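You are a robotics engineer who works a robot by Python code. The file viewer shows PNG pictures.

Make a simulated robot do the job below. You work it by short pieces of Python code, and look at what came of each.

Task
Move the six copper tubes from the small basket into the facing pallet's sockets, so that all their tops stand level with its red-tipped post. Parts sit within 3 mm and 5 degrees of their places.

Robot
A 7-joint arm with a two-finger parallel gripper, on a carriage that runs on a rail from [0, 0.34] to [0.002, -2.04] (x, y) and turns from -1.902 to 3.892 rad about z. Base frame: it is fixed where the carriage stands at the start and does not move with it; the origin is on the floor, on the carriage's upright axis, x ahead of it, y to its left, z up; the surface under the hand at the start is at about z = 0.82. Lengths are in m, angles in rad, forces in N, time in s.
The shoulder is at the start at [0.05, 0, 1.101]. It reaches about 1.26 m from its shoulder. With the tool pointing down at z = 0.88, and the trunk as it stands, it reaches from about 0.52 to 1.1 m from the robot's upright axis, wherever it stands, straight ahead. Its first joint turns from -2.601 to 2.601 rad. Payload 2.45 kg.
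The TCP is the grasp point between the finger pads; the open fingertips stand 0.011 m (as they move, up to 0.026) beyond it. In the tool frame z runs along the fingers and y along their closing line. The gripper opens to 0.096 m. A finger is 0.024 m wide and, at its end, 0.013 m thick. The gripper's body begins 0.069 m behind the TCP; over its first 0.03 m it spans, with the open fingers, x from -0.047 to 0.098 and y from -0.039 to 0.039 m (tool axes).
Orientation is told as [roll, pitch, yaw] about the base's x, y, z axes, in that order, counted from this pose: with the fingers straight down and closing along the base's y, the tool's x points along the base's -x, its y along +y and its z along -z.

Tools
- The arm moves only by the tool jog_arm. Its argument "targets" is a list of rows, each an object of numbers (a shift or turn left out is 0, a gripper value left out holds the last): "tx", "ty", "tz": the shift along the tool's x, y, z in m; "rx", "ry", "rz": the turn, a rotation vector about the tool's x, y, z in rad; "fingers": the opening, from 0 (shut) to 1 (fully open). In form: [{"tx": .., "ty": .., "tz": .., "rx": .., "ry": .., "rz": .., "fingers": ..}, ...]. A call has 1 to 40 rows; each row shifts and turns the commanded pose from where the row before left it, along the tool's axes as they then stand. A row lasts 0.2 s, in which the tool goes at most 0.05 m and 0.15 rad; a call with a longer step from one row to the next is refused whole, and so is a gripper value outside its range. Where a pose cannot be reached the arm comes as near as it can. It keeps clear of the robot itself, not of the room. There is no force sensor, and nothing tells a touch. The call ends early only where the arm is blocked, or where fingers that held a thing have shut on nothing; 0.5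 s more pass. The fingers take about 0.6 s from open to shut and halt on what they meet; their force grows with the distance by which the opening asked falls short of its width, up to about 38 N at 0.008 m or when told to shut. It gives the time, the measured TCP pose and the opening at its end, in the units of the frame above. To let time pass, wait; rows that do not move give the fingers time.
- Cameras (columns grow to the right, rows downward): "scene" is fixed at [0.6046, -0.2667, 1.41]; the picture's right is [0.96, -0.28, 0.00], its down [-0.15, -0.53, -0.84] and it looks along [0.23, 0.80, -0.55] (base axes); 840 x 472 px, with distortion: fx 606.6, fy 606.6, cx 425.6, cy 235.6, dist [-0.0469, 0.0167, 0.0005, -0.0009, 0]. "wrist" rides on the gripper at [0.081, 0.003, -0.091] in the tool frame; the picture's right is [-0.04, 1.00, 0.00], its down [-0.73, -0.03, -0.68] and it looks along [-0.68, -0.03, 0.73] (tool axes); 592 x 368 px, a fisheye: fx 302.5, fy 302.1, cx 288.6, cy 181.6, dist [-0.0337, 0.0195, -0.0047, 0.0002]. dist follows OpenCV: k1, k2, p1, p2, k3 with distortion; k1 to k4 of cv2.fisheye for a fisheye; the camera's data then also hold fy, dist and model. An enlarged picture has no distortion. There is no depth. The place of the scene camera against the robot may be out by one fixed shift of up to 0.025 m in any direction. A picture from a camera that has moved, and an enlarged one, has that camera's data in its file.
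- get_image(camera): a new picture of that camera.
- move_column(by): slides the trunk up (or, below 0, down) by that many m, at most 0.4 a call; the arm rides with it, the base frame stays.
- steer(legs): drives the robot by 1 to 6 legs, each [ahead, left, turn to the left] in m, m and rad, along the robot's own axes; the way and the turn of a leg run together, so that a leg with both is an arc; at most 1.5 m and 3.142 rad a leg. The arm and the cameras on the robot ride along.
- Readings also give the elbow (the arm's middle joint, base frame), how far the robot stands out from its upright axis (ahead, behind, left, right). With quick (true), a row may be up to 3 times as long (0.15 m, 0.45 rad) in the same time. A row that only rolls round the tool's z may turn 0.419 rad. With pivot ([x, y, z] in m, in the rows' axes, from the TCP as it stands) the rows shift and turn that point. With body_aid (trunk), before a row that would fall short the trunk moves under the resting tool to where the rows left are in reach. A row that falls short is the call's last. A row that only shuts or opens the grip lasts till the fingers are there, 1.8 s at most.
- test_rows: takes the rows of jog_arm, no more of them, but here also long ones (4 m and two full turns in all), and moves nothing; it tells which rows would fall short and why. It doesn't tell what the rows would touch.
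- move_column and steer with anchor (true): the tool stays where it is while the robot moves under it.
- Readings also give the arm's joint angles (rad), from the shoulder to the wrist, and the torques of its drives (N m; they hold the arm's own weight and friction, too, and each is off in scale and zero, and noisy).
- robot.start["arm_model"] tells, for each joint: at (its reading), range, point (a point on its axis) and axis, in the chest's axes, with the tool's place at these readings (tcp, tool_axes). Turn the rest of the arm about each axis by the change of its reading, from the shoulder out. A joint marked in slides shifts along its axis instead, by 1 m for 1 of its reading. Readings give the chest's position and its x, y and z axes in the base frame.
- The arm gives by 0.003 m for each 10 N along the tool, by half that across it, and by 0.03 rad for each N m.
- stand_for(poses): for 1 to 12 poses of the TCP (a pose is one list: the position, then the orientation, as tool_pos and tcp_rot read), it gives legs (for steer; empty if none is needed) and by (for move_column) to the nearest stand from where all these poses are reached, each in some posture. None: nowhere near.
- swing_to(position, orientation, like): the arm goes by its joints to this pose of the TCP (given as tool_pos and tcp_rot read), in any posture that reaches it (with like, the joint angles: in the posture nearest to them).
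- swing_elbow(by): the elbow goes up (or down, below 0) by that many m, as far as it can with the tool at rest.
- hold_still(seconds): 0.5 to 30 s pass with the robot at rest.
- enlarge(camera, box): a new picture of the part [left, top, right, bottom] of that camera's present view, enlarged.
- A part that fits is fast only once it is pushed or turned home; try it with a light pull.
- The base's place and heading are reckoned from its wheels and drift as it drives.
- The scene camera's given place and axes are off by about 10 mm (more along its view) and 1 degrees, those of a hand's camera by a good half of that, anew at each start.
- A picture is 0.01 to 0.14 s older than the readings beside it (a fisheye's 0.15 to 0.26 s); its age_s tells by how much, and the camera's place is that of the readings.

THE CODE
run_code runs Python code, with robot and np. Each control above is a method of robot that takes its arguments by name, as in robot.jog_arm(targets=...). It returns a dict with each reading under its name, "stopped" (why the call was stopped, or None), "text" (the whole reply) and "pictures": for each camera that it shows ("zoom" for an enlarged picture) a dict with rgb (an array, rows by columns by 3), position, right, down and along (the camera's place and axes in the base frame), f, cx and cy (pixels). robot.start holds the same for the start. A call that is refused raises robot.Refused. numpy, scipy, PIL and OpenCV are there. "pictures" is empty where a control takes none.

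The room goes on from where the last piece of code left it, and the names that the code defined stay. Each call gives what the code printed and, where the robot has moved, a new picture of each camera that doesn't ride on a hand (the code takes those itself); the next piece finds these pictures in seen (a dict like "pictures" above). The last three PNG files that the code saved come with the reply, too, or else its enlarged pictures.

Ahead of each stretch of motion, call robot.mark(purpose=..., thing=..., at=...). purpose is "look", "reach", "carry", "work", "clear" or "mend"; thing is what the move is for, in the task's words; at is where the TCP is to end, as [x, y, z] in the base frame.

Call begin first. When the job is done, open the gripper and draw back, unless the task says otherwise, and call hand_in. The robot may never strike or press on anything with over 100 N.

Request:
begin()

```text
The code runs in /workdir/runs/start0.
time: 0.0
tool_pos: [0.8698, 0.2783, 1.1434]
tcp_rot: [0.0, -0.002, 0.0]
width: 0.0961
joint angles: [-0.326, 1.861, 0.202, 0.241, 0.0, -1.861, 0.326]
joint torques: [1.01, 25.43, 12.58, 6.13, 0.38, -0.1, -0.2]
elbow: [0.7798, 0.2446, 1.3333]
trunk travel left (down, up): [-0.606, 0.104]
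robot x, y, heading: [0.0008, -0.001, 0.002]
stands out: [0.917, 0.267, 0.551, 2.25]
chest position: [-0.0005, 0.0004, 1.1009]
chest axes: [[1.0, 0.0, 0.0], [0.0, 1.0, 0.0], [0.0, 0.0, 1.0]]
at 0 s; pictures: scene
```

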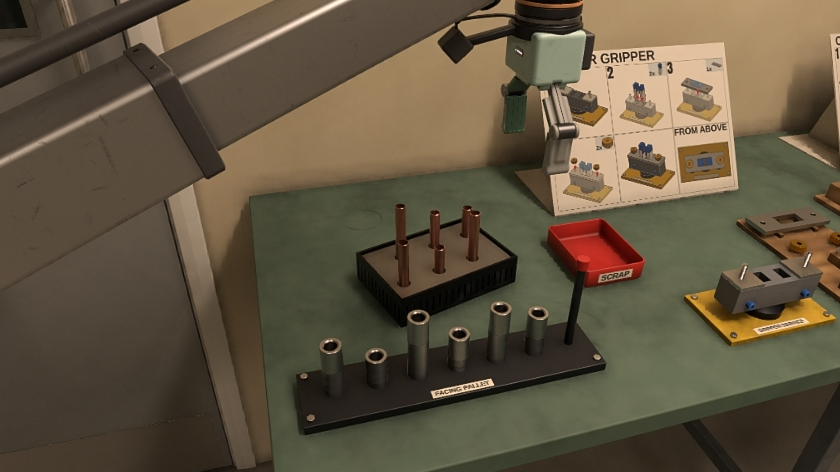

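```python
import numpy as np, cv2
from PIL import Image
print(robot.start.keys())
print(robot.start['arm_model'])
print(robot.start['text'])
p=robot.start['pictures']['scene']
print({k:v for k,v in p.items() if k!='rgb'})
z1=robot.enlarge(camera='scene',box=[340,185,540,335])
z2=robot.enlarge(camera='scene',box=[285,240,620,440])
w=robot.get_image(camera='wrist')
for n,z in (('z1',z1),('z2',z2)):
    q=z['pictures']['zoom']; print({k:v for k,v in q.items() if k!='rgb'},q['rgb'].shape)
    Image.fromarray(q['rgb']).save(n+'.png')
q=w['pictures']['wrist']; print({k:v for k,v in q.items() if k!='rgb'},q['rgb'].shape)
Image.fromarray(q['rgb']).save('w.png')
```

```text
dict_keys(['stopped', 'text', 'time', 'tool_pos', 'tcp_rot', 'width', 'joint angles', 'joint torques', 'elbow', 'trunk travel left (down, up)', 'robot x, y, heading', 'stands out', 'chest position', 'chest axes', 'pictures', 'arm_model'])
{'at': [-0.32673, 1.86122, 0.20316, 0.24051, -0.00017, -1.86122, 0.32673], 'range': [[-2.56563, 2.56563], [0.66323, 2.40855], [0.0, 0.29671], [0.0, 0.29671], [-2.86234, 2.86234], [-2.00713, 2.00713], [-3.00197, 3.00197]], 'point': [[0.05, 0.0, -0.13], [0.05, 0.0, 0.0], [0.5428, 0.167, 0.1555], [0.7792, 0.2472, 0.2302], [0.7792, 0.2472, 0.2302], [0.87, 0.2779, 0.2588], [0.87, 0.2779, 0.1938]], 'axis': [[0.0, 0.0, -1.0], [0.321, -0.9471, 0.0], [0.9074, 0.3076, 0.2864], [0.9074, 0.3076, 0.2864], [0.9074, 0.3076, 0.2864], [0.321, -0.9471, 0.0001], [0.0, -0.0001, -1.0]], 'slides': [False, False, True, True, False, False, False], 'tcp': [0.87, 0.2779, 0.0422], 'tool_axes': [[-1.0, 0.0, 0.0], [0.0, 1.0, -0.0001], [0.0, -0.0001, -1.0]]}
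time: 0.0
tool_pos: [0.8698, 0.2783, 1.1434]
tcp_rot: [0.0, -0.002, 0.0]
width: 0.0961
joint angles: [-0.326, 1.861, 0.202, 0.241, 0.0, -1.861, 0.326]
joint torques: [1.01, 25.43, 12.58, 6.13, 0.38, -0.1, -0.2]
elbow: [0.7798, 0.2446, 1.3333]
trunk travel left (down, up): [-0.606, 0.104]
robot x, y, heading: [0.0008, -0.001, 0.002]
stands out: [0.917, 0.267, 0.551, 2.25]
chest position: [-0.0005, 0.0004, 1.1009]
chest axes: [[1.0, 0.0, 0.0], [0.0, 1.0, 0.0], [0.0, 0.0, 1.0]]
{'position': array([ 0.6046, -0.2667,  1.41  ]), 'right': array([ 0.9613, -0.2754,  0.    ]), 'down': array([-0.1506, -0.5256, -0.8373]), 'along': array([ 0.2306,  0.8049, -0.5467]), 'f': 606.6, 'cx': 425.6, 'cy': 235.6, 'fy': 606.6, 'dist': array([-0.0469,  0.0167,  0.0005, -0.0009,  0.    ]), 'model': 'radial', 'age_s': 0.105}
{'position': array([ 0.6046, -0.2667,  1.41  ]), 'right': array([ 0.9613, -0.2754,  0.    ]), 'down': array([-0.1506, -0.5256, -0.8373]), 'along': array([ 0.2306,  0.8049, -0.5467]), 'f': 1914.1, 'cx': 374.1, 'cy': 159.9, 'age_s': 0.105} (475, 840, 3)
{'position': array([ 0.6046, -0.2667,  1.41  ]), 'right': array([ 0.9613, -0.2754,  0.    ]), 'down': array([-0.1506, -0.5256, -0.8373]), 'along': array([ 0.2306,  0.8049, -0.5467]), 'f': 1425.5, 'cx': 355.3, 'cy': -10.5, 'age_s': 0.105} (475, 840, 3)
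{'position': array([0.7887, 0.2813, 1.2332]), 'right': array([ 3.970e-02,  9.992e-01, -7.000e-04]), 'down': array([ 0.7338, -0.0287,  0.6788]), 'along': array([ 0.6782, -0.0275, -0.7344]), 'f': 302.5, 'cx': 288.6, 'cy': 181.6, 'fy': 302.1, 'dist': array([-0.0337,  0.0195, -0.0047,  0.0002]), 'model': 'fisheye', 'age_s': 0.223} (368, 592, 3)
at 0 s; pictures: z1.png, z2.png, w.png
```

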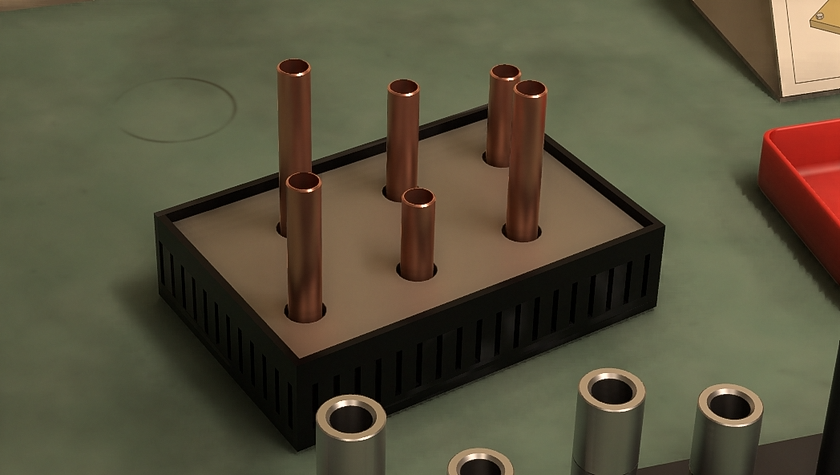

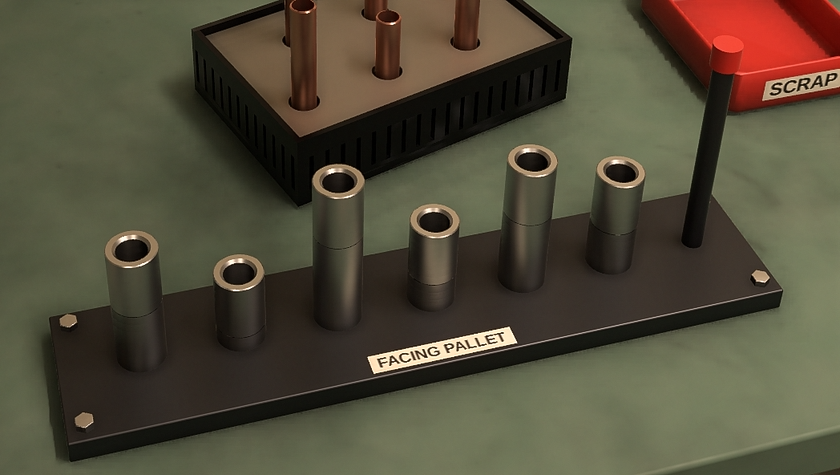

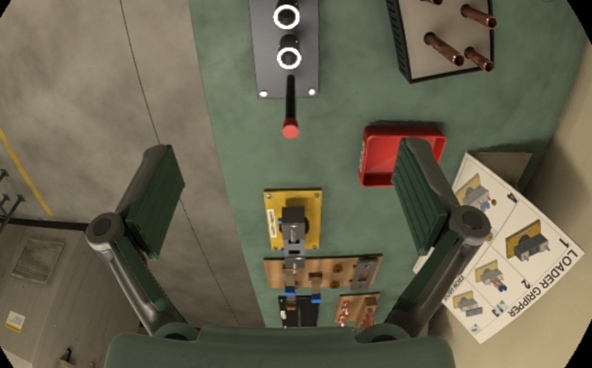

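```python
import pickle,os
PICS={}
def zoom(name,cam,box,save=True):
    z=robot.enlarge(camera=cam,box=box)
    q=z['pictures']['zoom']; q=dict(q); q['cam']=cam
    PICS[name]=q
    if save: Image.fromarray(q['rgb']).save(name+'.png')
    print(name,{k:(np.round(v,4).tolist() if isinstance(v,np.ndarray) else v) for k,v in q.items() if k!='rgb'},q['rgb'].shape)
    return q
zoom('sa','scene',[375,195,515,295]);
zoom('sb','scene',[290,300,440,440]);
zoom('sc','scene',[430,290,570,390]);
print(z1['text'])
```

```text
sa {'position': [0.6046, -0.2667, 1.41], 'right': [0.9613, -0.2754, 0.0], 'down': [-0.1506, -0.5256, -0.8373], 'along': [0.2306, 0.8049, -0.5467], 'f': 2873.6, 'cx': 327.7, 'cy': 192.7, 'age_s': 0.105, 'cam': 'scene'} (475, 840, 3)
sb {'position': [0.6046, -0.2667, 1.41], 'right': [0.9613, -0.2754, 0.0], 'down': [-0.1506, -0.5256, -0.8373], 'along': [0.2306, 0.8049, -0.5467], 'f': 2037.6, 'cx': 624.6, 'cy': -216.4, 'age_s': 0.105, 'cam': 'scene'} (475, 840, 3)
sc {'position': [0.6046, -0.2667, 1.41], 'right': [0.9613, -0.2754, 0.0], 'down': [-0.1506, -0.5256, -0.8373], 'along': [0.2306, 0.8049, -0.5467], 'f': 2854.6, 'cx': 67.6, 'cy': -256.0, 'age_s': 0.105, 'cam': 'scene'} (475, 840, 3)
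3.16 times; it has an f, cx and cy of its own
at 0 s; pictures: sa.png, sb.png, sc.png
```

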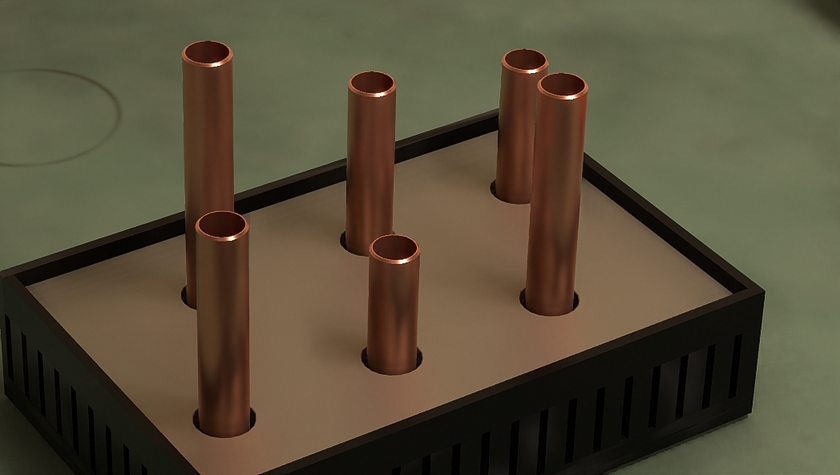

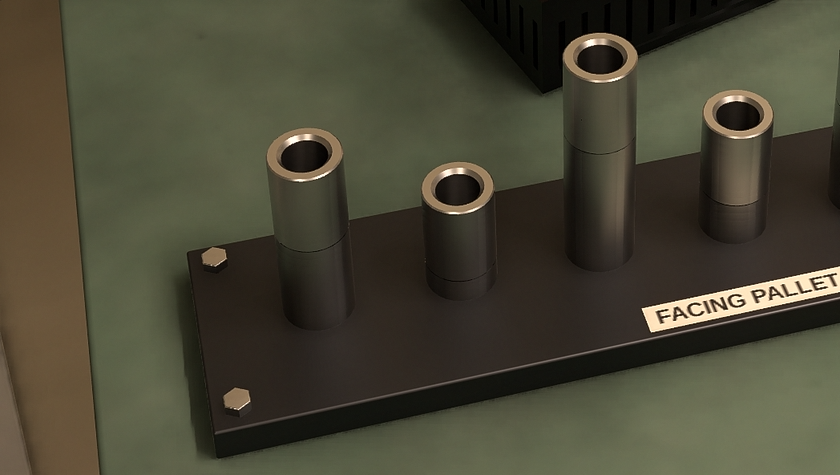

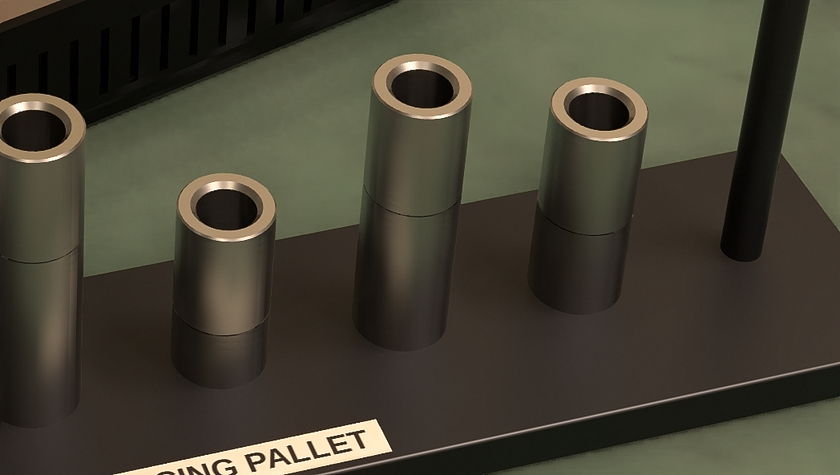

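```python
def ray(q,u,v):
    d=np.array(q['along'])+np.array(q['right'])*(u-q['cx'])/q['f']+np.array(q['down'])*(v-q['cy'])/q['f']
    return d/np.linalg.norm(d)
def onz(q,u,v,z):
    d=ray(q,u,v); p=np.array(q['position']); return p+d*(z-p[2])/d[2]
def proj(q,P):
    d=np.atleast_2d(P)-q['position']; z=d@q['along']
    return np.stack([q['cx']+q['f']*(d@q['right'])/z,q['cy']+q['f']*(d@q['down'])/z],-1)
def height(q,u,v,xy):
    d=ray(q,u,v); p=np.array(q['position'])
    t=((xy-p[:2])@d[:2])/(d[:2]@d[:2]); return p+d*t
PICS['z1']=dict(z1['pictures']['zoom'],cam='scene');PICS['z2']=dict(z2['pictures']['zoom'],cam='scene')
q=PICS['z2']
b=onz(q,70,461,0.82); print('pallet corner',b,height(q,68,444,b[:2]))
b=onz(q,780,306,0.82); print('pallet corner',b,height(q,782,290,b[:2]))
q=PICS['z1']
b=onz(q,299,450,0.82); print('basket corner',b,height(q,297,368,b[:2]))
b=onz(q,657,306,0.82); print('basket corner',b,height(q,665,225,b[:2]))
q=PICS['sa']
T={'A':((207.5,53),(211,295)),'B':((372,84),(370,241)),'C':((525,61.5),(519,189)),'D':((222.5,225.5),(224.5,421)),'E':((394.5,249),(392,357)),'F':((563,86),(549.5,300))}
for k,(t,b) in T.items():
    B=onz(q,*b,0.862); print(k,B.round(4),height(q,*t,B[:2]).round(4))
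q=PICS['z2']
S={1:((132,248),(141.5,354)),2:((239,272.5),(241.5,333)),3:((338.5,181),(338,313)),4:((434.5,221),(431,294)),5:((532.5,161),(522,276)),6:((620,172.5),(609,258)),'post':((728,44),(692.5,241))}
for k,(t,b) in S.items():
    B=onz(q,*b,0.832); print(k,B.round(4),height(q,*t,B[:2]).round(4))
zoom('wa','wrist',[230,0,350,140]);
zoom('wb','wrist',[385,0,505,90]);
zoom('sd','scene',[470,20,610,180]);
```

```text
pallet corner [0.59628524 0.22482245 0.82      ] [0.59668232 0.22482884 0.83274344]
pallet corner [0.99403624 0.22146294 0.82      ] [0.99337203 0.22199135 0.83219338]
basket corner [0.7535524  0.37799489 0.82      ] [0.75369631 0.37796161 0.86823218]
basket corner [0.95359222 0.43293875 0.82      ] [0.95349461 0.43298742 0.86992914]
A [0.7816 0.4912 0.862 ] [0.7825 0.491  0.9546]
B [0.8413 0.5073 0.862 ] [0.8415 0.5072 0.9242]
C [0.9007 0.524  0.862 ] [0.9008 0.5239 0.9137]
D [0.7691 0.4241 0.862 ] [0.7699 0.4239 0.9351]
E [0.829  0.4418 0.862 ] [0.8293 0.4417 0.9039]
F [0.8883 0.4577 0.862 ] [0.889  0.4574 0.9444]
1 [0.641  0.2741 0.832 ] [0.6425 0.274  0.9082]
2 [0.6954 0.2741 0.832 ] [0.696  0.2739 0.8769]
3 [0.7496 0.2738 0.832 ] [0.7504 0.2736 0.9271]
4 [0.8033 0.2734 0.832 ] [0.8036 0.2733 0.8865]
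5 [0.8574 0.2726 0.832 ] [0.8576 0.2725 0.9166]
6 [0.9109 0.2723 0.832 ] [0.9108 0.2724 0.8961]
post [0.9637 0.2718 0.832 ] [0.9642 0.2715 0.973 ]
wa {'position': [0.7887, 0.2813, 1.2332], 'right': [0.0397, 0.9992, -0.0007], 'down': [0.7338, -0.0287, 0.6788], 'along': [0.6782, -0.0275, -0.7344], 'f': 1040.1, 'cx': 289.8, 'cy': 735.9, 'age_s': 0.223, 'cam': 'wrist'} (592, 592, 3)
wb {'position': [0.7887, 0.2813, 1.2332], 'right': [0.0397, 0.9992, -0.0007], 'down': [0.7338, -0.0287, 0.6788], 'along': [0.6782, -0.0275, -0.7344], 'f': 810.4, 'cx': -278.2, 'cy': 793.6, 'age_s': 0.223, 'cam': 'wrist'} (592, 592, 3)
sd {'position': [0.6046, -0.2667, 1.41], 'right': [0.9613, -0.2754, 0.0], 'down': [-0.1506, -0.5256, -0.8373], 'along': [0.2306, 0.8049, -0.5467], 'f': 1773.3, 'cx': 82.4, 'cy': 637.0, 'age_s': 0.105, 'cam': 'scene'} (475, 840, 3)
at 0 s; pictures: wa.png, wb.png, sd.png
```

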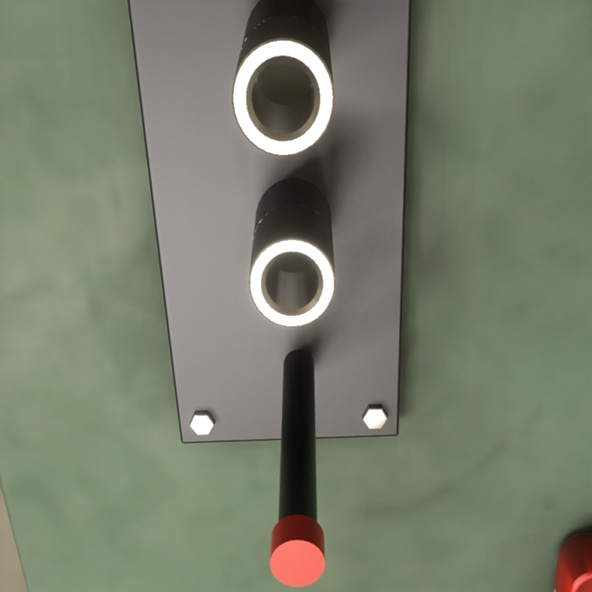

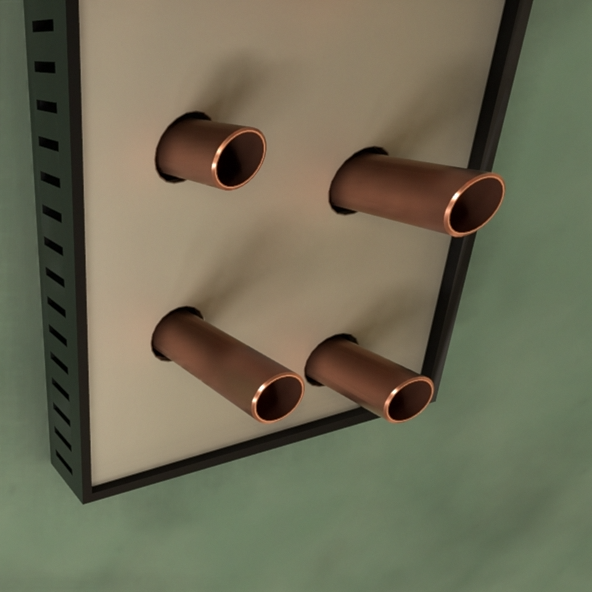

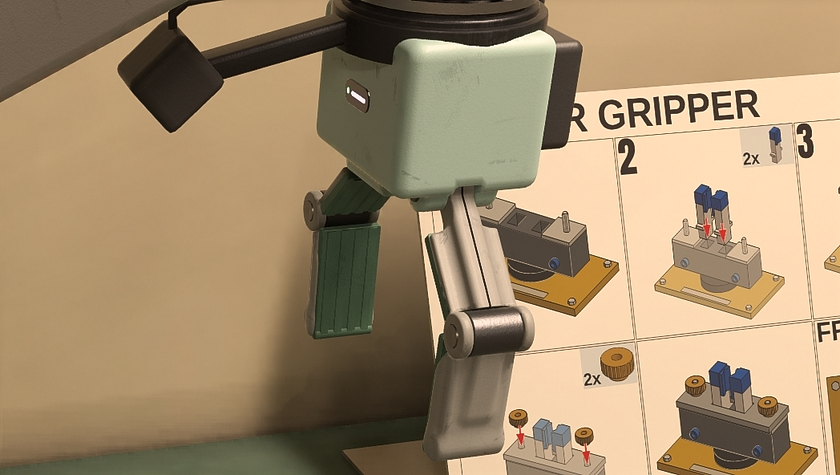

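```python
R0=dict(robot.start); 
for k in PICS: PICS[k]['tool_pos']=np.array(R0['tool_pos']); PICS[k]['tcp_rot']=np.array(R0['tcp_rot'])
zoom('fl','wrist',[100,135,230,265]);
zoom('fr','wrist',[360,130,490,260]);
zoom('se','scene',[490,85,590,180]);
print(w.keys()); print(w['text'])
```

```text
fl {'position': [0.7887, 0.2813, 1.2332], 'right': [0.0397, 0.9992, -0.0007], 'down': [0.7338, -0.0287, 0.6788], 'along': [0.6782, -0.0275, -0.7344], 'f': 1060.0, 'cx': 800.2, 'cy': 215.3, 'age_s': 0.223, 'cam': 'wrist'} (592, 592, 3)
fr {'position': [0.7887, 0.2813, 1.2332], 'right': [0.0397, 0.9992, -0.0007], 'down': [0.7338, -0.0287, 0.6788], 'along': [0.6782, -0.0275, -0.7344], 'f': 1016.1, 'cx': -245.3, 'cy': 238.2, 'age_s': 0.223, 'cam': 'wrist'} (592, 592, 3)
se {'position': [0.6046, -0.2667, 1.41], 'right': [0.9613, -0.2754, 0.0], 'down': [-0.1506, -0.5256, -0.8373], 'along': [0.2306, 0.8049, -0.5467], 'f': 2996.0, 'cx': -148.3, 'cy': 749.2, 'age_s': 0.105, 'cam': 'scene'} (475, 840, 3)
dict_keys(['stopped', 'text', 'taken', 'pictures'])
taken
at 0 s; pictures: fl.png, fr.png, se.png
```

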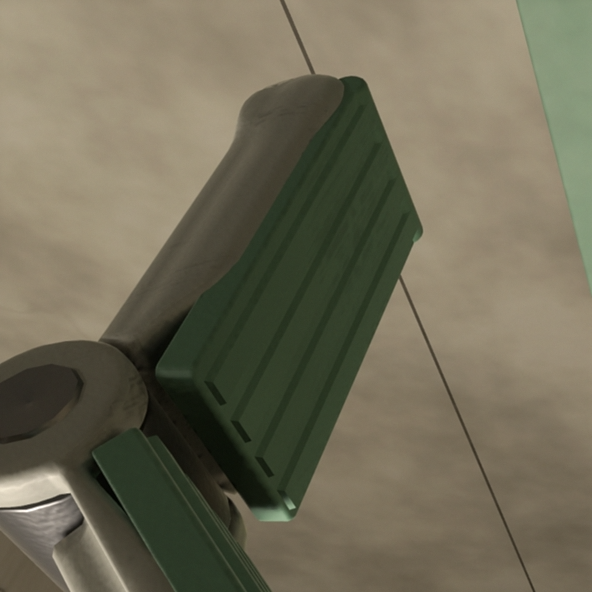

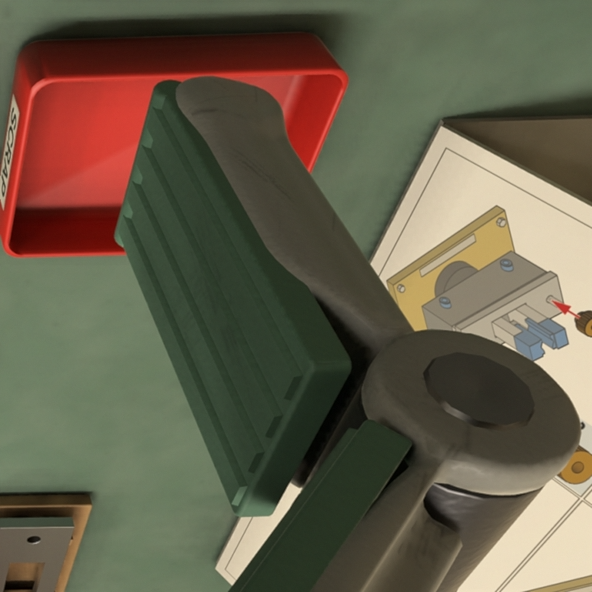

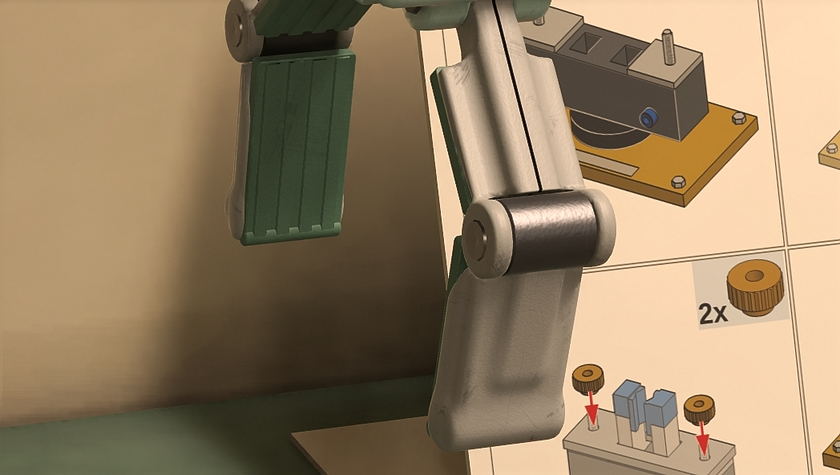

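```python
from scipy.spatial.transform import Rotation as Rot
from scipy.optimize import least_squares
RB=np.diag([-1.,1,-1])
def Rtool(rpy): return Rot.from_euler('xyz',rpy).as_matrix()@RB
for k in PICS: PICS[k]['tool_pos']=np.array(R0['tool_pos']); PICS[k]['tcp_rot']=np.array(R0['tcp_rot']); PICS[k]['view']=0
def Rcam(q): 
    M=np.stack([q['right'],q['down'],q['along']],1); u,s,vt=np.linalg.svd(M); return u@vt
q=PICS['fl']
Rt=Rtool(R0['tcp_rot'])
print(Rt.T@Rcam(q), Rt.T@(q['position']-R0['tool_pos']))
print(RB.T@Rcam(q))
Rc0=RB.T@Rcam(q); tc0=np.array([0.081,0.003,-0.091])
FO=[('fl',-1,'tn',(362,78)),('fl',-1,'tf',(424,236)),('fl',-1,'bn',(190,378)),('fl',-1,'bf',(295,520)),
    ('fr',1,'tn',(157,82)),('fr',1,'tf',(113,240)),('fr',1,'bn',(316,369)),('fr',1,'bf',(236,516)),
    ('fl',-1,'g0',(216,392)),('fl',-1,'g1',(241,431)),('fl',-1,'g2',(264,467)),('fl',-1,'g3',(286,500)),
    ('fr',1,'g0',(293,388)),('fr',1,'g1',(273,427)),('fr',1,'g2',(255,463)),('fr',1,'g3',(239,496))]
def fing_res(Rc,tc,fp):
    w_,zb,g,zg=fp; r=[]
    for n,s,k,uv in FO:
        if k[0]=='g': P=np.array([(1.5-int(k[1]))*g,s*0.0483,zg])
        else: P=np.array([w_ if k[1]=='n' else -w_,s*0.048,0.011 if k[0]=='t' else zb])
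        c=Rc.T@(P-tc); q=PICS[n]
        r+= [(q['cx']+q['f']*c[0]/c[2]-uv[0])/2,(q['cy']+q['f']*c[1]/c[2]-uv[1])/2]
    return r
def res(x):
    Rc=Rot.from_rotvec(x[:3]).as_matrix()@Rc0; tc=tc0+x[3:6]
    return np.r_[fing_res(Rc,tc,x[6:]),x[:3]/0.01,x[3:6]/0.006]
s=least_squares(res,np.r_[np.zeros(6),0.011,-0.027,0.005,-0.026],x_scale=0.001)
print(s.x.round(4),s.fun.round(1)); print(np.sqrt(np.diag(np.linalg.inv(s.jac.T@s.jac))).round(4))
XF=s.x.copy()
print(proj(PICS['se'],np.array(R0['tool_pos'])+np.array([[-.011,.048,-.011],[.011,.048,-.011]])))
```

```text
[[-3.97197746e-02 -7.35155839e-01 -6.76733501e-01]
 [ 9.99210548e-01 -2.86898419e-02 -2.74804084e-02]
 [ 7.87005548e-04 -6.77290768e-01  7.35715024e-01]] [ 0.08092024  0.003      -0.08996202]
[[-3.97212692e-02 -7.33799789e-01 -6.78203576e-01]
 [ 9.99210548e-01 -2.86898419e-02 -2.74804084e-02]
 [ 7.07564478e-04 -6.78759724e-01  7.34360086e-01]]
[ 0.0059  0.0153 -0.0006 -0.0031  0.0019  0.0032  0.0117 -0.0317  0.0054
 -0.0308] [-0.9  0.5 -3.  -2.5  3.4 -2.   1.1  4.2  1.3  0.9  2.9 -2.2 -4.1 -0.6
 -2.4  3.9 -0.4  0.1 -0.4 -0.1 -0.4 -0.2 -0.7 -0.   0.5 -0.7  1.  -0.7
  1.2 -0.6  1.  -0.4  0.6  1.5 -0.1 -0.5  0.3  0.5]
[0.0026 0.004  0.0033 0.0003 0.0005 0.0005 0.0001 0.0002 0.0001 0.0002]
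[[204.80566641 237.17080514]
 [293.68162755 226.59180734]]
at 0 s; pictures: none, as the robot has not moved
```

```python
from scipy.ndimage import map_coordinates, gaussian_filter, gaussian_filter1d
def fitring(q,C,r,sign,span=0.0012,N=72,search=0.003,mask=None,ridge=False):
    """fit a level circle; sign=+1: gets brighter outward"""
    g=gaussian_filter(np.sqrt(q['rgb'].astype(float)@[.5,.35,.15]),0.6)
    C=np.array(C,float); th=np.arange(N)*2*np.pi/N; U=np.stack([np.cos(th),np.sin(th),0*th],1)
    if mask is not None: U=U[mask(th)]; N=len(U)
    def samp(P):
        uv=proj(q,P.reshape(-1,3)); return map_coordinates(g,[uv[:,1],uv[:,0]],order=1,cval=np.nan).reshape(P.shape[:-1])
    if search:
        d=np.arange(-search,search+1e-9,0.00025); D=np.stack(np.meshgrid(d,d,[0]),-1).reshape(-1,3)
        best=None
        for rr in (r*0.96,r,r*1.04):
            a=samp(C+D[:,None]+U[None]*(rr+0.0004))-samp(C+D[:,None]+U[None]*(rr-0.0004))
            sc=np.nansum(np.tanh(sign*a/2),1); i=np.argmax(sc)
            if best is None or sc[i]>best[0]: best=(sc[i],D[i],rr)
        C=C+best[1]; r=best[2]
    for it,sp in enumerate((span*0.7,span*0.5,span*0.4)):
        t=np.linspace(-sp*1.5,sp*1.5,61)
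        v=samp(C+U[:,None]*(r+t)[None,:,None])
        gr=sign*gaussian_filter1d(v,3,axis=1,order=1,mode='nearest'); gr[:,np.abs(t)>sp]=-1e9
        ok=~np.isnan(gr).any(1); gr=np.nan_to_num(gr,nan=-1e9)
        i=gr.argmax(1); st=gr.max(1); ok&=st>0.15*np.median(st[ok]); ok&=np.abs(t[i])<sp*0.97
        P=(C+U*(r+t[i])[:,None])[ok]
        s=least_squares(lambda x:np.hypot(P[:,0]-x[0],P[:,1]-x[1])-x[2],[C[0],C[1],r],loss='cauchy',f_scale=0.00012,x_scale=0.001)
        C[:2]=s.x[:2]; r=s.x[2]
    return dict(C=C,r=r,uv=proj(q,C)[0],rms=np.median(np.abs(s.fun)),n=int(ok.sum()),pts=proj(q,P))
def overlay(items,name,size=220):
    tiles=[]
    for lab,q,f in items:
        th=np.linspace(0,2*np.pi,25); E=proj(q,f['C']+f['r']*np.stack([np.cos(th),np.sin(th),0*th],1))
        h=np.abs(E-f['uv']).max()*1.7; k=size/2/h
        M=np.array([[k,0,size/2-k*f['uv'][0]],[0,k,size/2-k*f['uv'][1]]])
        im=cv2.warpAffine(np.ascontiguousarray(q['rgb']),M,(size,size),flags=cv2.INTER_CUBIC)
        for e in list(E)+[f['uv']]: cv2.circle(im,tuple(np.round((M@np.r_[e,1])*16).astype(int).tolist()),16,(0,255,255),-1,cv2.LINE_AA,4)
        cv2.putText(im,lab,(3,14),0,0.5,(255,255,0),1); tiles.append(im)
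    while len(tiles)%5: tiles.append(np.zeros_like(tiles[0]))
    Image.fromarray(np.vstack([np.hstack(tiles[i:i+5]) for i in range(0,len(tiles),5)])).save(name)
ZT=dict(A=.9546,F=.9444,D=.9351,B=.9242,C=.9137,E=.9039)
ZS={'S1':.907,'S2':.877,'S3':.927,'S4':.887,'S5':.917,'S6':.897}
Z0=dict(ZT,**ZS,P=.973)
OBS={}
init=[('sa',k,T[k][0]) for k in T]+[('sb','S1',(305,154)),('sb','S2',(458,187)),('sb','S3',(600,56)),('sc','S4',(226.5,206)),('sc','S5',(422.5,85.5)),('sc','S6',(600,108)),
 ('wa','S5',(283,97)),('wa','S6',(292,283)),('wb','E',(239,157)),('wb','B',(475,204)),('wb','F',(278,397)),('wb','C',(409,398))]
items=[]
for n,k,uv in init:
    q=PICS[n]; C=onz(q,*uv,Z0[k])
    if k[0]=='S': f=fitring(q,C,0.0135,-1)
    else: f=fitring(q,C,0.0063,1)
    OBS[(n,k)]=f; items.append((n+k,q,f)); print(n,k,f['C'].round(4),round(f['r'],5),round(f['rms'],5),f['n'])
overlay(items,'ov.png')
```

```text
sa A [0.7825 0.4918 0.9546] 0.00678 8e-05 72
sa B [0.8418 0.5085 0.9242] 0.0068 7e-05 72
sa C [0.9012 0.5254 0.9137] 0.00677 9e-05 72
sa D [0.7699 0.4248 0.9351] 0.00677 7e-05 72
sa E [0.8295 0.4427 0.9039] 0.00678 6e-05 72
sa F [0.8891 0.4585 0.9444] 0.00677 7e-05 72
sb S1 [0.6421 0.2751 0.907 ] 0.01355 0.00011 60
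sb S2 [0.6957 0.2743 0.877 ] 0.01349 8e-05 66
sb S3 [0.7502 0.274  0.927 ] 0.01359 8e-05 61
sc S4 [0.8036 0.2732 0.887 ] 0.01346 7e-05 60
sc S5 [0.8576 0.2727 0.917 ] 0.01343 9e-05 65
sc S6 [0.9112 0.2727 0.897 ] 0.01293 7e-05 62
wa S5 [0.8516 0.2767 0.917 ] 0.01317 3e-05 72
wa S6 [0.906 0.277 0.897] 0.0132 3e-05 72
wb E [0.8223 0.446  0.9039] 0.00685 3e-05 72
wb B [0.8346 0.5135 0.9242] 0.00689 3e-05 72
wb F [0.8829 0.4637 0.9444] 0.00685 4e-05 72
wb C [0.8955 0.5317 0.9137] 0.00684 5e-05 72
at 0 s; pictures: ov.png
```

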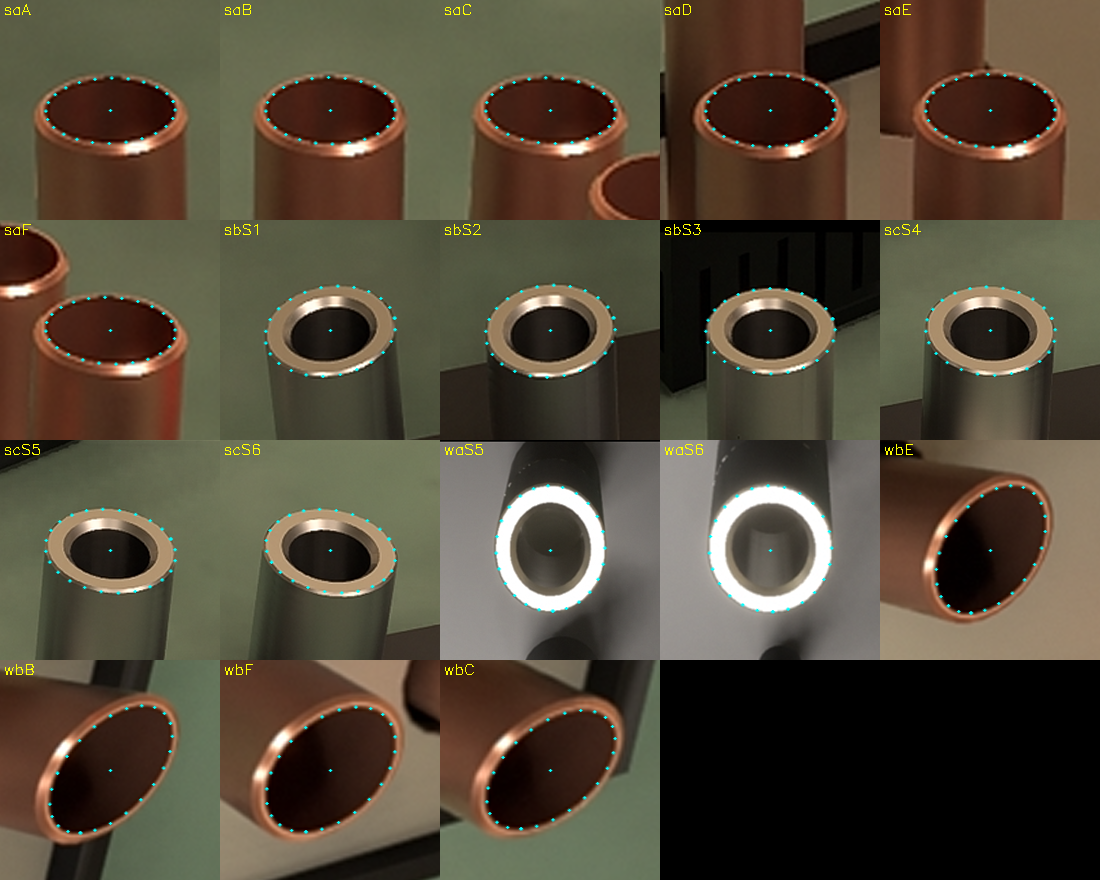

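```python
CMD=np.array([0.87,0.2779,1.1431]); FING=1.0
VIEWS={0:dict(cmd=CMD.copy(),r=R0,cam=w['pictures']['wrist'])}
LOG=[]
def curve(pts,rad=0.03):
    pts=[np.array(p,float) for p in pts]; out=[pts[0]]
    for i in range(1,len(pts)-1):
        a,b,c=pts[i-1:i+2]; la=np.linalg.norm(b-a); lc=np.linalg.norm(c-b)
        rr=rad[i-1] if np.ndim(rad) else rad
        p=b+(a-b)/la*min(rr,la*(0.98 if i==1 else 0.49)); n=b+(c-b)/lc*min(rr,lc*(0.98 if i==len(pts)-2 else 0.49))
        for t in np.linspace(0,1,15): out.append((1-t)**2*p+2*t*(1-t)*b+t*t*n)
    out.append(pts[-1]); return np.array(out)
def mkrows(pts,step=0.035,fingers=None,rad=0.03,fspan=(0,1)):
    c=curve([CMD]+list(pts),rad); s=np.r_[0,np.cumsum(np.linalg.norm(np.diff(c,axis=0),axis=1))]
    n=int(np.ceil(s[-1]/step))
    wt=np.ones(n) if n<2 else np.r_[0.45,np.ones(n-1),0.45]
    u=np.r_[0,np.cumsum(wt)]/wt.sum()
    P=np.stack([np.interp(u*s[-1],s,c[:,i]) for i in range(3)],1)
    rows=[]
    for i,d in enumerate(np.diff(P,axis=0)):
        t=RB.T@d; r=dict(tx=float(t[0]),ty=float(t[1]),tz=float(t[2]))
        if fingers is not None: r['fingers']=float(FING+(fingers-FING)*np.clip((u[i+1]-fspan[0])/(fspan[1]-fspan[0]),0,1))
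        rows.append(r)
    return rows,P
def show(r): print('t',r['time'],'cmd',CMD.round(4),'pos',r['tool_pos'],'d',((np.array(r['tool_pos'])-CMD)*1000).round(1),'rot',r['tcp_rot'],'w',r['width'],'tq',r['joint torques'],'stopped',r['stopped'])
def go(pts,**kw):
    global CMD,FING,LAST
    rows,P=mkrows(pts,**kw); r=robot.jog_arm(targets=rows); CMD=P[-1].copy()
    if kw.get('fingers') is not None: FING=kw['fingers']
    LAST=r; LOG.append((CMD.copy(),r)); show(r); return r
def newview():
    g=robot.get_image(camera='wrist')['pictures']['wrist']; i=max(VIEWS)+1
    VIEWS[i]=dict(cmd=CMD.copy(),r=LAST,cam=g); Image.fromarray(g['rgb']).save('w.png'); return i
hoverA=np.array([0.779,0.494,1.015])
print(robot.test_rows(targets=mkrows([hoverA,[0.779,0.494,0.95],[0.779,0.494,1.09],[0.64,0.277,1.09],[0.64,0.277,0.96]],step=0.045)[0])['text'])
mid=CMD+(hoverA-CMD)*np.array([0.6,0.55,0.3])
robot.mark(purpose='reach',thing='longest copper tube',at=[0.779,0.494,0.95])
go([mid],fingers=0.72)
print(LAST['text']); print(newview())
```

```text
every row is in reach
t 1.6 cmd [0.8154 0.3968 1.1047] pos [0.8163, 0.3975, 1.1046] d [ 0.9  0.7 -0.1] rot [-0.003, 0.0, 0.001] w 0.0686 tq [0.86, 24.82, 11.14, 5.12, 0.48, -0.01, -0.16] stopped None
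time: 1.6
tool_pos: [0.8163, 0.3975, 1.1046]
tcp_rot: [-0.003, 0.0, 0.001]
width: 0.0686
joint angles: [-0.48, 1.82, 0.197, 0.234, -0.003, -1.82, 0.478]
joint torques: [0.86, 24.82, 11.14, 5.12, 0.48, -0.01, -0.16]
elbow: [0.7299, 0.3563, 1.2962]
joints allow a turn about the tool's z of: [2.443, -3.491]
trunk travel left (down, up): [-0.606, 0.104]
robot x, y, heading: [0.0008, -0.001, 0.002]
stands out: [0.866, 0.267, 0.551, 2.25]
chest position: [-0.0005, 0.0004, 1.1009]
chest axes: [[1.0, 0.0, 0.0], [0.0, 1.0, 0.0], [0.0, 0.0, 1.0]]
1
at 2 s; pictures: scene, w.png
```

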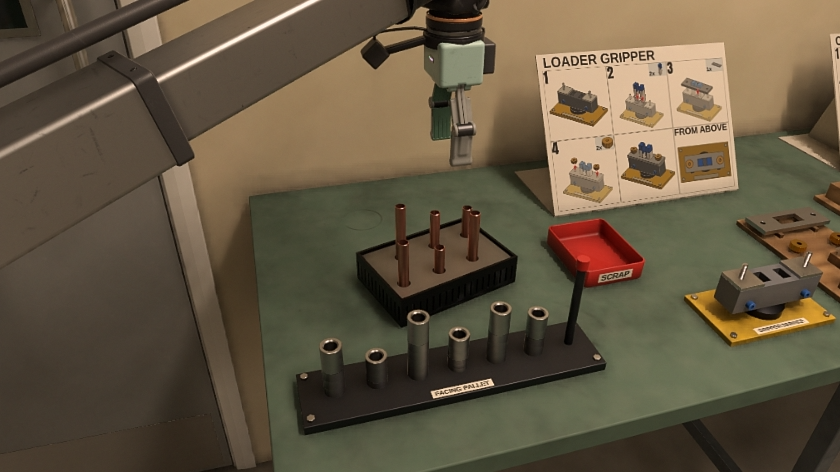

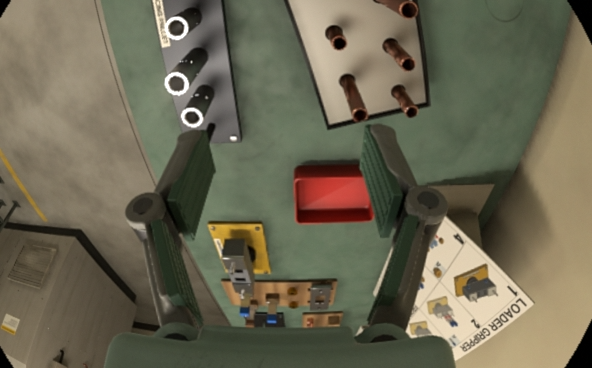

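```python
def projraw(g,P):
    d=np.atleast_2d(P)-g['position']; c=np.stack([d@g['right'],d@g['down'],d@g['along']],1)
    if g['model']=='fisheye':
        rr=np.hypot(c[:,0],c[:,1]); th=np.arctan2(rr,c[:,2]); k=g['dist']
        td=th*(1+k[0]*th**2+k[1]*th**4+k[2]*th**6+k[3]*th**8)
        return np.stack([g['cx']+g['f']*td*c[:,0]/rr,g['cy']+g['fy']*td*c[:,1]/rr],1)
    K=np.array([[g['f'],0,g['cx']],[0,g['fy'],g['cy']],[0,0,1]])
    return cv2.projectPoints(c,np.zeros(3),np.zeros(3),K,np.array(g['dist']))[0][:,0]
def zoom(name,cam,box,save=True):
    q=dict(robot.enlarge(camera=cam,box=[int(round(b)) for b in box])['pictures']['zoom']); q['cam']=cam; q['view']=max(VIEWS)
    PICS[name]=q
    if save: Image.fromarray(q['rgb']).save(name+'.png')
    return q
PT={k:OBS[(n,k)]['C']+[-0.006,0.005,0] for (n,k) in OBS if n[0]=='s'}
def truecam(q): return q
def observe(keys,search=0.004):
    v=max(VIEWS); g=truecam(dict(VIEWS[v]['cam'],cam='wrist',view=v)); items=[]
    for k in keys:
        R=0.0132 if k[0]=='S' else 0.0068
        th=np.linspace(0,6.28,16); E=projraw(g,PT[k]+R*np.stack([np.cos(th),np.sin(th),0*th],1)); c=E.mean(0)
        if E.min()<1 or E[:,0].max()>590 or E[:,1].max()>320: continue
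        h=max(32,np.abs(E-c).max()*1.7); n=f'w{v}{k}'
        q=zoom(n,'wrist',[max(0,c[0]-h),max(0,c[1]-h),min(592,c[0]+h),min(368,c[1]+h)],False); qq=truecam(q)
        try: f=fitring(qq,PT[k],R,-1 if k[0]=='S' else 1,search=search)
        except Exception as e: print(k,'fail',e); continue
        OBS[(n,k)]=f; items.append((n,qq,f)); print(n,f['C'].round(4),'d',((f['C']-PT[k])*1000).round(1)[:2],round(f['r'],5),round(f['rms'],5),f['n'])
    if items: overlay(items,'ov.png')
observe(list(PT))
# scene sockets: flat ring by its colour
items=[]
for n,k in [('sb','S1'),('sb','S2'),('sb','S3'),('sc','S4'),('sc','S5'),('sc','S6')]:
    q=PICS[n]; f=OBS[(n,k)]; th=np.linspace(0,6.28,40); uv=proj(q,f['C']+0.0113*np.stack([np.cos(th),np.sin(th),0*th],1)).round().astype(int)
    col=np.median(q['rgb'][uv[:,1],uv[:,0]],0)
    m=np.exp(-(np.linalg.norm(q['rgb']-col,axis=2)/60)**2)
    q2=dict(q,rgb=np.repeat((m**2*255)[...,None],3,2))
    fo=fitring(q2,f['C'],0.0128,-1,search=0.001); fi=fitring(q2,f['C'],0.0099,1,search=0.001)
    print(k,fo['C'].round(4),round(fo['r'],5),fi['C'].round(4),round(fi['r'],5))
    fo['C']=(fo['C']+fi['C'])/2; fo['uv']=proj(q,fo['C'])[0]; OBS[(n,k)]=fo; items.append((k,q,fo))
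overlay(items,'ov2.png')
zoom('f1','wrist',[120,110,460,260]);
```

```text
w1A [0.7736 0.4955 0.9546] d [-2.9 -1.3] 0.00697 2e-05 72
w1B [0.8343 0.5136 0.9242] d [-1.5  0.1] 0.00695 0.0 72
w1C [0.8952 0.5316 0.9137] d [-0.   1.2] 0.00694 2e-05 72
w1E [0.8219 0.4465 0.9039] d [-1.6 -1.2] 0.00691 0.0 72
w1F [0.8825 0.4638 0.9444] d [-0.6  0.3] 0.00694 2e-05 72
w1S4 [0.7963 0.2794 0.887 ] d [-1.3  1.2] 0.01301 3e-05 69
w1S5 [0.8504 0.2792 0.917 ] d [-1.2  1.5] 0.01304 3e-05 69
w1S6 [0.9045 0.2794 0.897 ] d [-0.7  1.8] 0.01306 3e-05 68
S1 [0.642  0.2757 0.907 ] 0.01302 [0.642  0.2756 0.907 ] 0.00983
S2 [0.6957 0.2749 0.877 ] 0.013 [0.6958 0.2749 0.877 ] 0.00981
S3 [0.7503 0.2746 0.927 ] 0.01298 [0.7504 0.2745 0.927 ] 0.00979
S4 [0.8038 0.2738 0.887 ] 0.01295 [0.8038 0.2738 0.887 ] 0.00979
S5 [0.8578 0.2732 0.917 ] 0.01294 [0.8578 0.2733 0.917 ] 0.00978
S6 [0.9112 0.2726 0.897 ] 0.01293 [0.9112 0.2726 0.897 ] 0.00976
at 2 s; pictures: ov.png, ov2.png, f1.png
```

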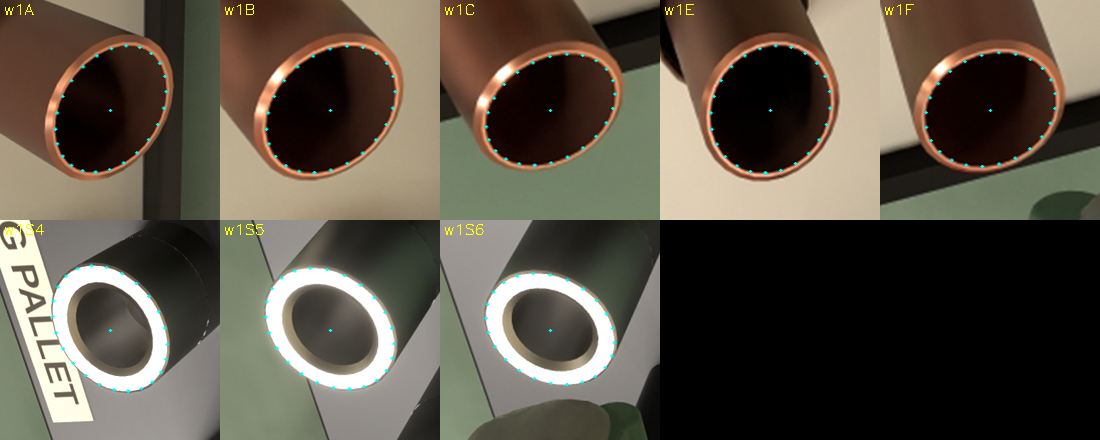

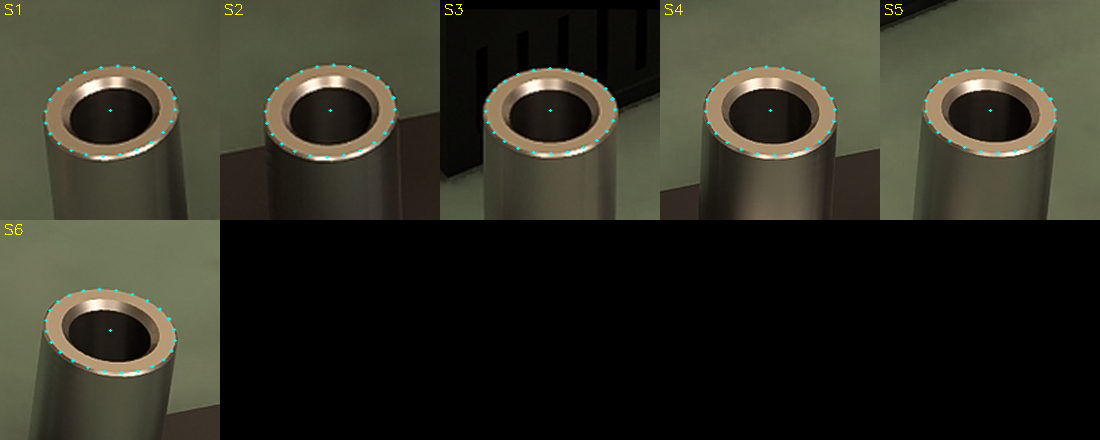

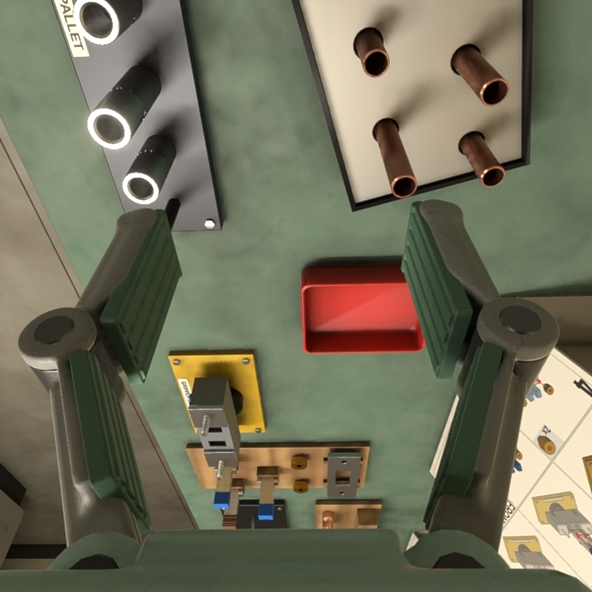

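```python
robot.mark(purpose='reach',thing='longest copper tube',at=[0.775,0.496,0.95])
go([[0.775,0.496,1.05],[0.775,0.496,1.0]],fingers=0.42,rad=0.045)
newview(); observe(list(PT))
zoom('f2','wrist',[200,40,380,220]);
zoom('s2','scene',[345,130,465,225]);
```

```text
t 3.4 cmd [0.775 0.496 1.   ] pos [0.776, 0.495, 0.9983] d [ 1.  -1.  -1.7] rot [0.002, -0.004, -0.002] w 0.0394 tq [1.27, 26.14, 5.77, 1.09, 0.46, -0.01, -0.2] stopped None
w2A [0.7766 0.4918 0.9546] d [ 0.1 -5. ] 0.00743 0.00013 55
w2B [0.838  0.5094 0.9242] d [ 2.2 -4.1] 0.00706 3e-05 72
w2C [0.9003 0.5274 0.9137] d [ 5.1 -3. ] 0.00708 4e-05 72
w2D [0.7603 0.4285 0.9351] d [-3.7 -1.4] 0.00753 0.00018 46
w2E [0.8273 0.4506 0.9039] d [3.8 2.9] 0.00663 0.00019 58
w2F [0.8868 0.4589 0.9444] d [ 3.7 -4.6] 0.00703 5e-05 72
w2S2 [0.6894 0.2784 0.877 ] d [-0.3 -1. ] 0.01323 0.0001 64
w2S3 [0.7429 0.2772 0.927 ] d [-1.3 -1.9] 0.01285 9e-05 72
w2S4 [0.7971 0.2773 0.887 ] d [-0.5 -0.9] 0.01293 7e-05 72
w2S5 [0.8511 0.2767 0.917 ] d [-0.5 -1. ] 0.01292 8e-05 72
w2S6 [0.9057 0.2767 0.897 ] d [ 0.5 -0.9] 0.01297 7e-05 63
at 3 s; pictures: scene, ov.png, f2.png, s2.png
```

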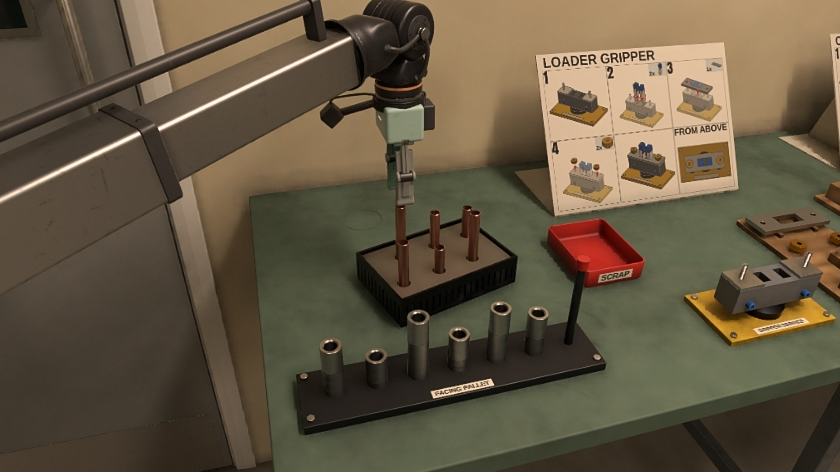

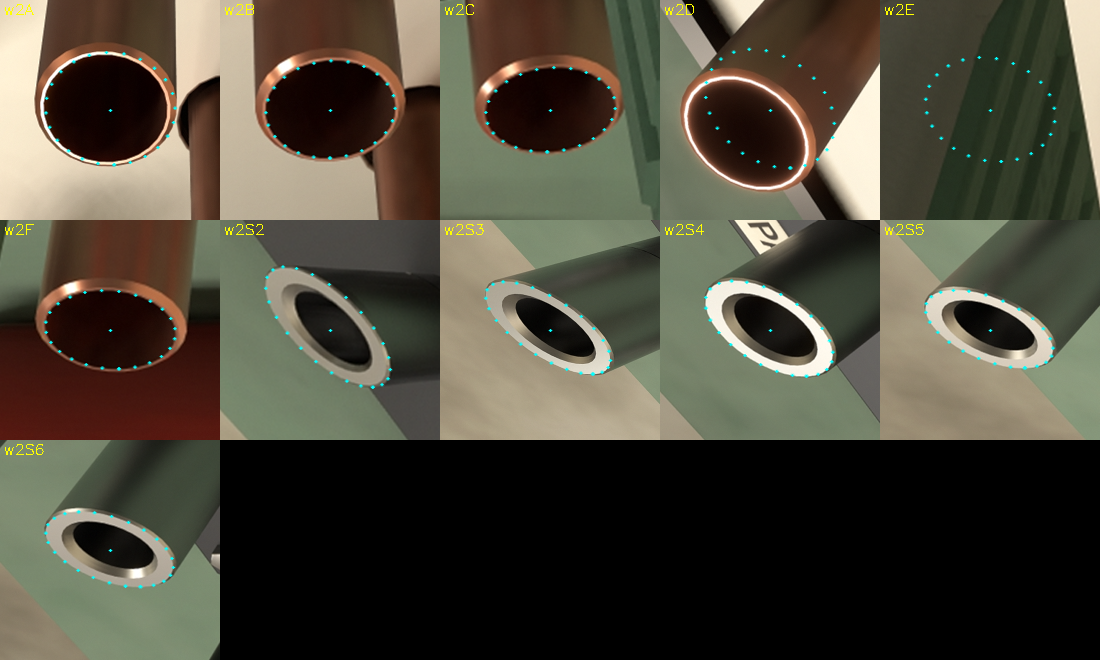

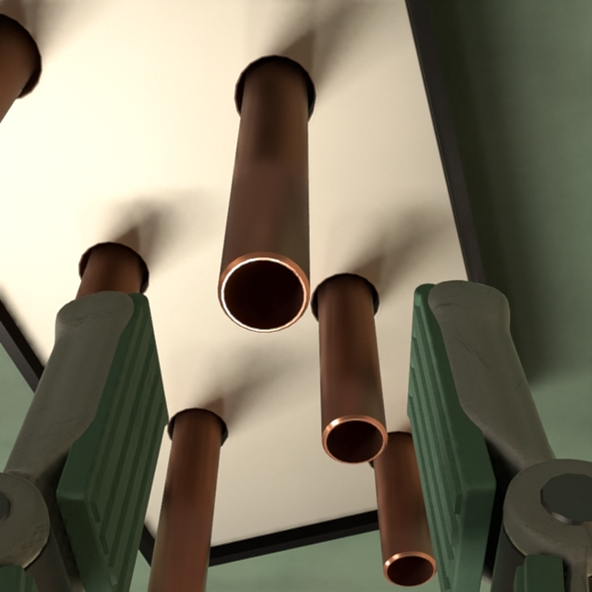

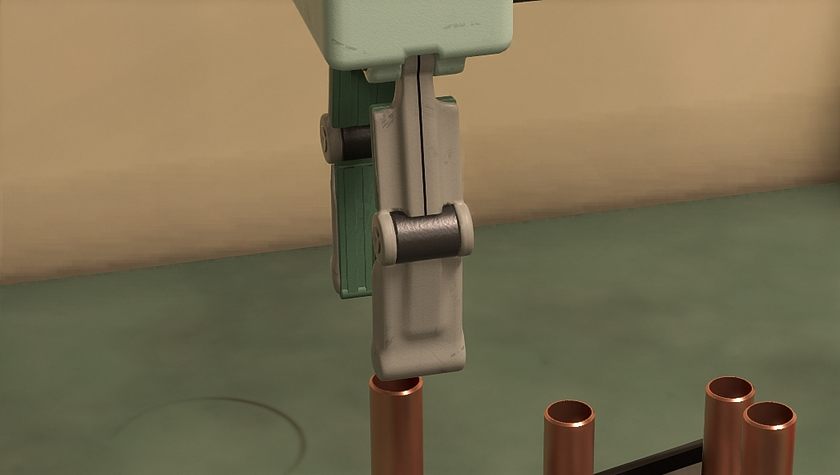

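```python
del OBS[('w2E','E')]
for k in 'AD':
    f=fitring(PICS['w2'+k],PT[k]+[0,-0.004,0],0.007,1,search=0.004); OBS[('w2'+k,k)]=f; print(k,f['C'],f['r'],f['rms'],f['n'])
for k in ('wa','wb','fl','fr','se'): PICS[k]['view']=0
AM=robot.start['arm_model']
def fk(r):
    R=np.eye(3); t=np.zeros(3)
    for a0,pt,ax,sl,a in zip(AM['at'],AM['point'],AM['axis'],AM['slides'],r['joint angles']):
        ax=np.array(ax)/np.linalg.norm(ax); pt=np.array(pt)
        if sl: Ri=np.eye(3); ti=ax*(a-a0)
        else: Ri=Rot.from_rotvec(ax*(a-a0)).as_matrix(); ti=pt-Ri@pt
        t=t+R@ti; R=R@Ri
    return R@AM['tcp']+t+r['chest position'],Rot.from_matrix(R).as_rotvec()
def camtool(g):
    Rt=Rcam(g)@Rc0.T; return np.array(g['position'])-Rt@tc0,Rot.from_matrix(Rt@RB.T).as_rotvec()
for v,V in VIEWS.items():
    print(v,V['cmd'].round(4),V['r']['tool_pos'],V['r']['tcp_rot'],[a.round(4) for a in camtool(V['cam'])],[a.round(4) for a in fk(V['r'])])
print(camtool(PICS['w2A']),camtool(PICS['f2']))
```

```text
A [0.77646633 0.49119465 0.9546    ] 0.007056035148314968 2.3354311912461307e-05 72
D [0.76320537 0.42452168 0.9351    ] 0.006941327607329638 2.7307630259990317e-05 72
0 [0.87   0.2779 1.1431] [0.8698, 0.2783, 1.1434] [0.0, -0.002, 0.0] [array([0.8697, 0.2783, 1.1422]), array([0., 0., 0.])] [array([0.8691, 0.2775, 1.1427]), array([0.0002, 0.0001, 0.    ])]
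1 [0.8154 0.3968 1.1047] [0.8163, 0.3975, 1.1046] [-0.003, 0.0, 0.001] [array([0.8165, 0.3975, 1.104 ]), array([-0.0019, -0.0012,  0.0005])] [array([0.8157, 0.3986, 1.1041]), array([-0.0024, -0.0013,  0.0013])]
2 [0.775 0.496 1.   ] [0.776, 0.495, 0.9983] [0.002, -0.004, -0.002] [array([0.7751, 0.4962, 0.9982]), array([ 0.0044, -0.0051, -0.0015])] [array([0.7752, 0.4959, 1.    ]), array([ 0.0035, -0.0049, -0.001 ])]
(array([0.77505995, 0.4961831 , 0.99820257]), array([ 0.0044356 , -0.00511197, -0.00147296])) (array([0.77505995, 0.4961831 , 0.99820257]), array([ 0.0044356 , -0.00511197, -0.00147296]))
at 3 s; pictures: none, as the robot has not moved
```

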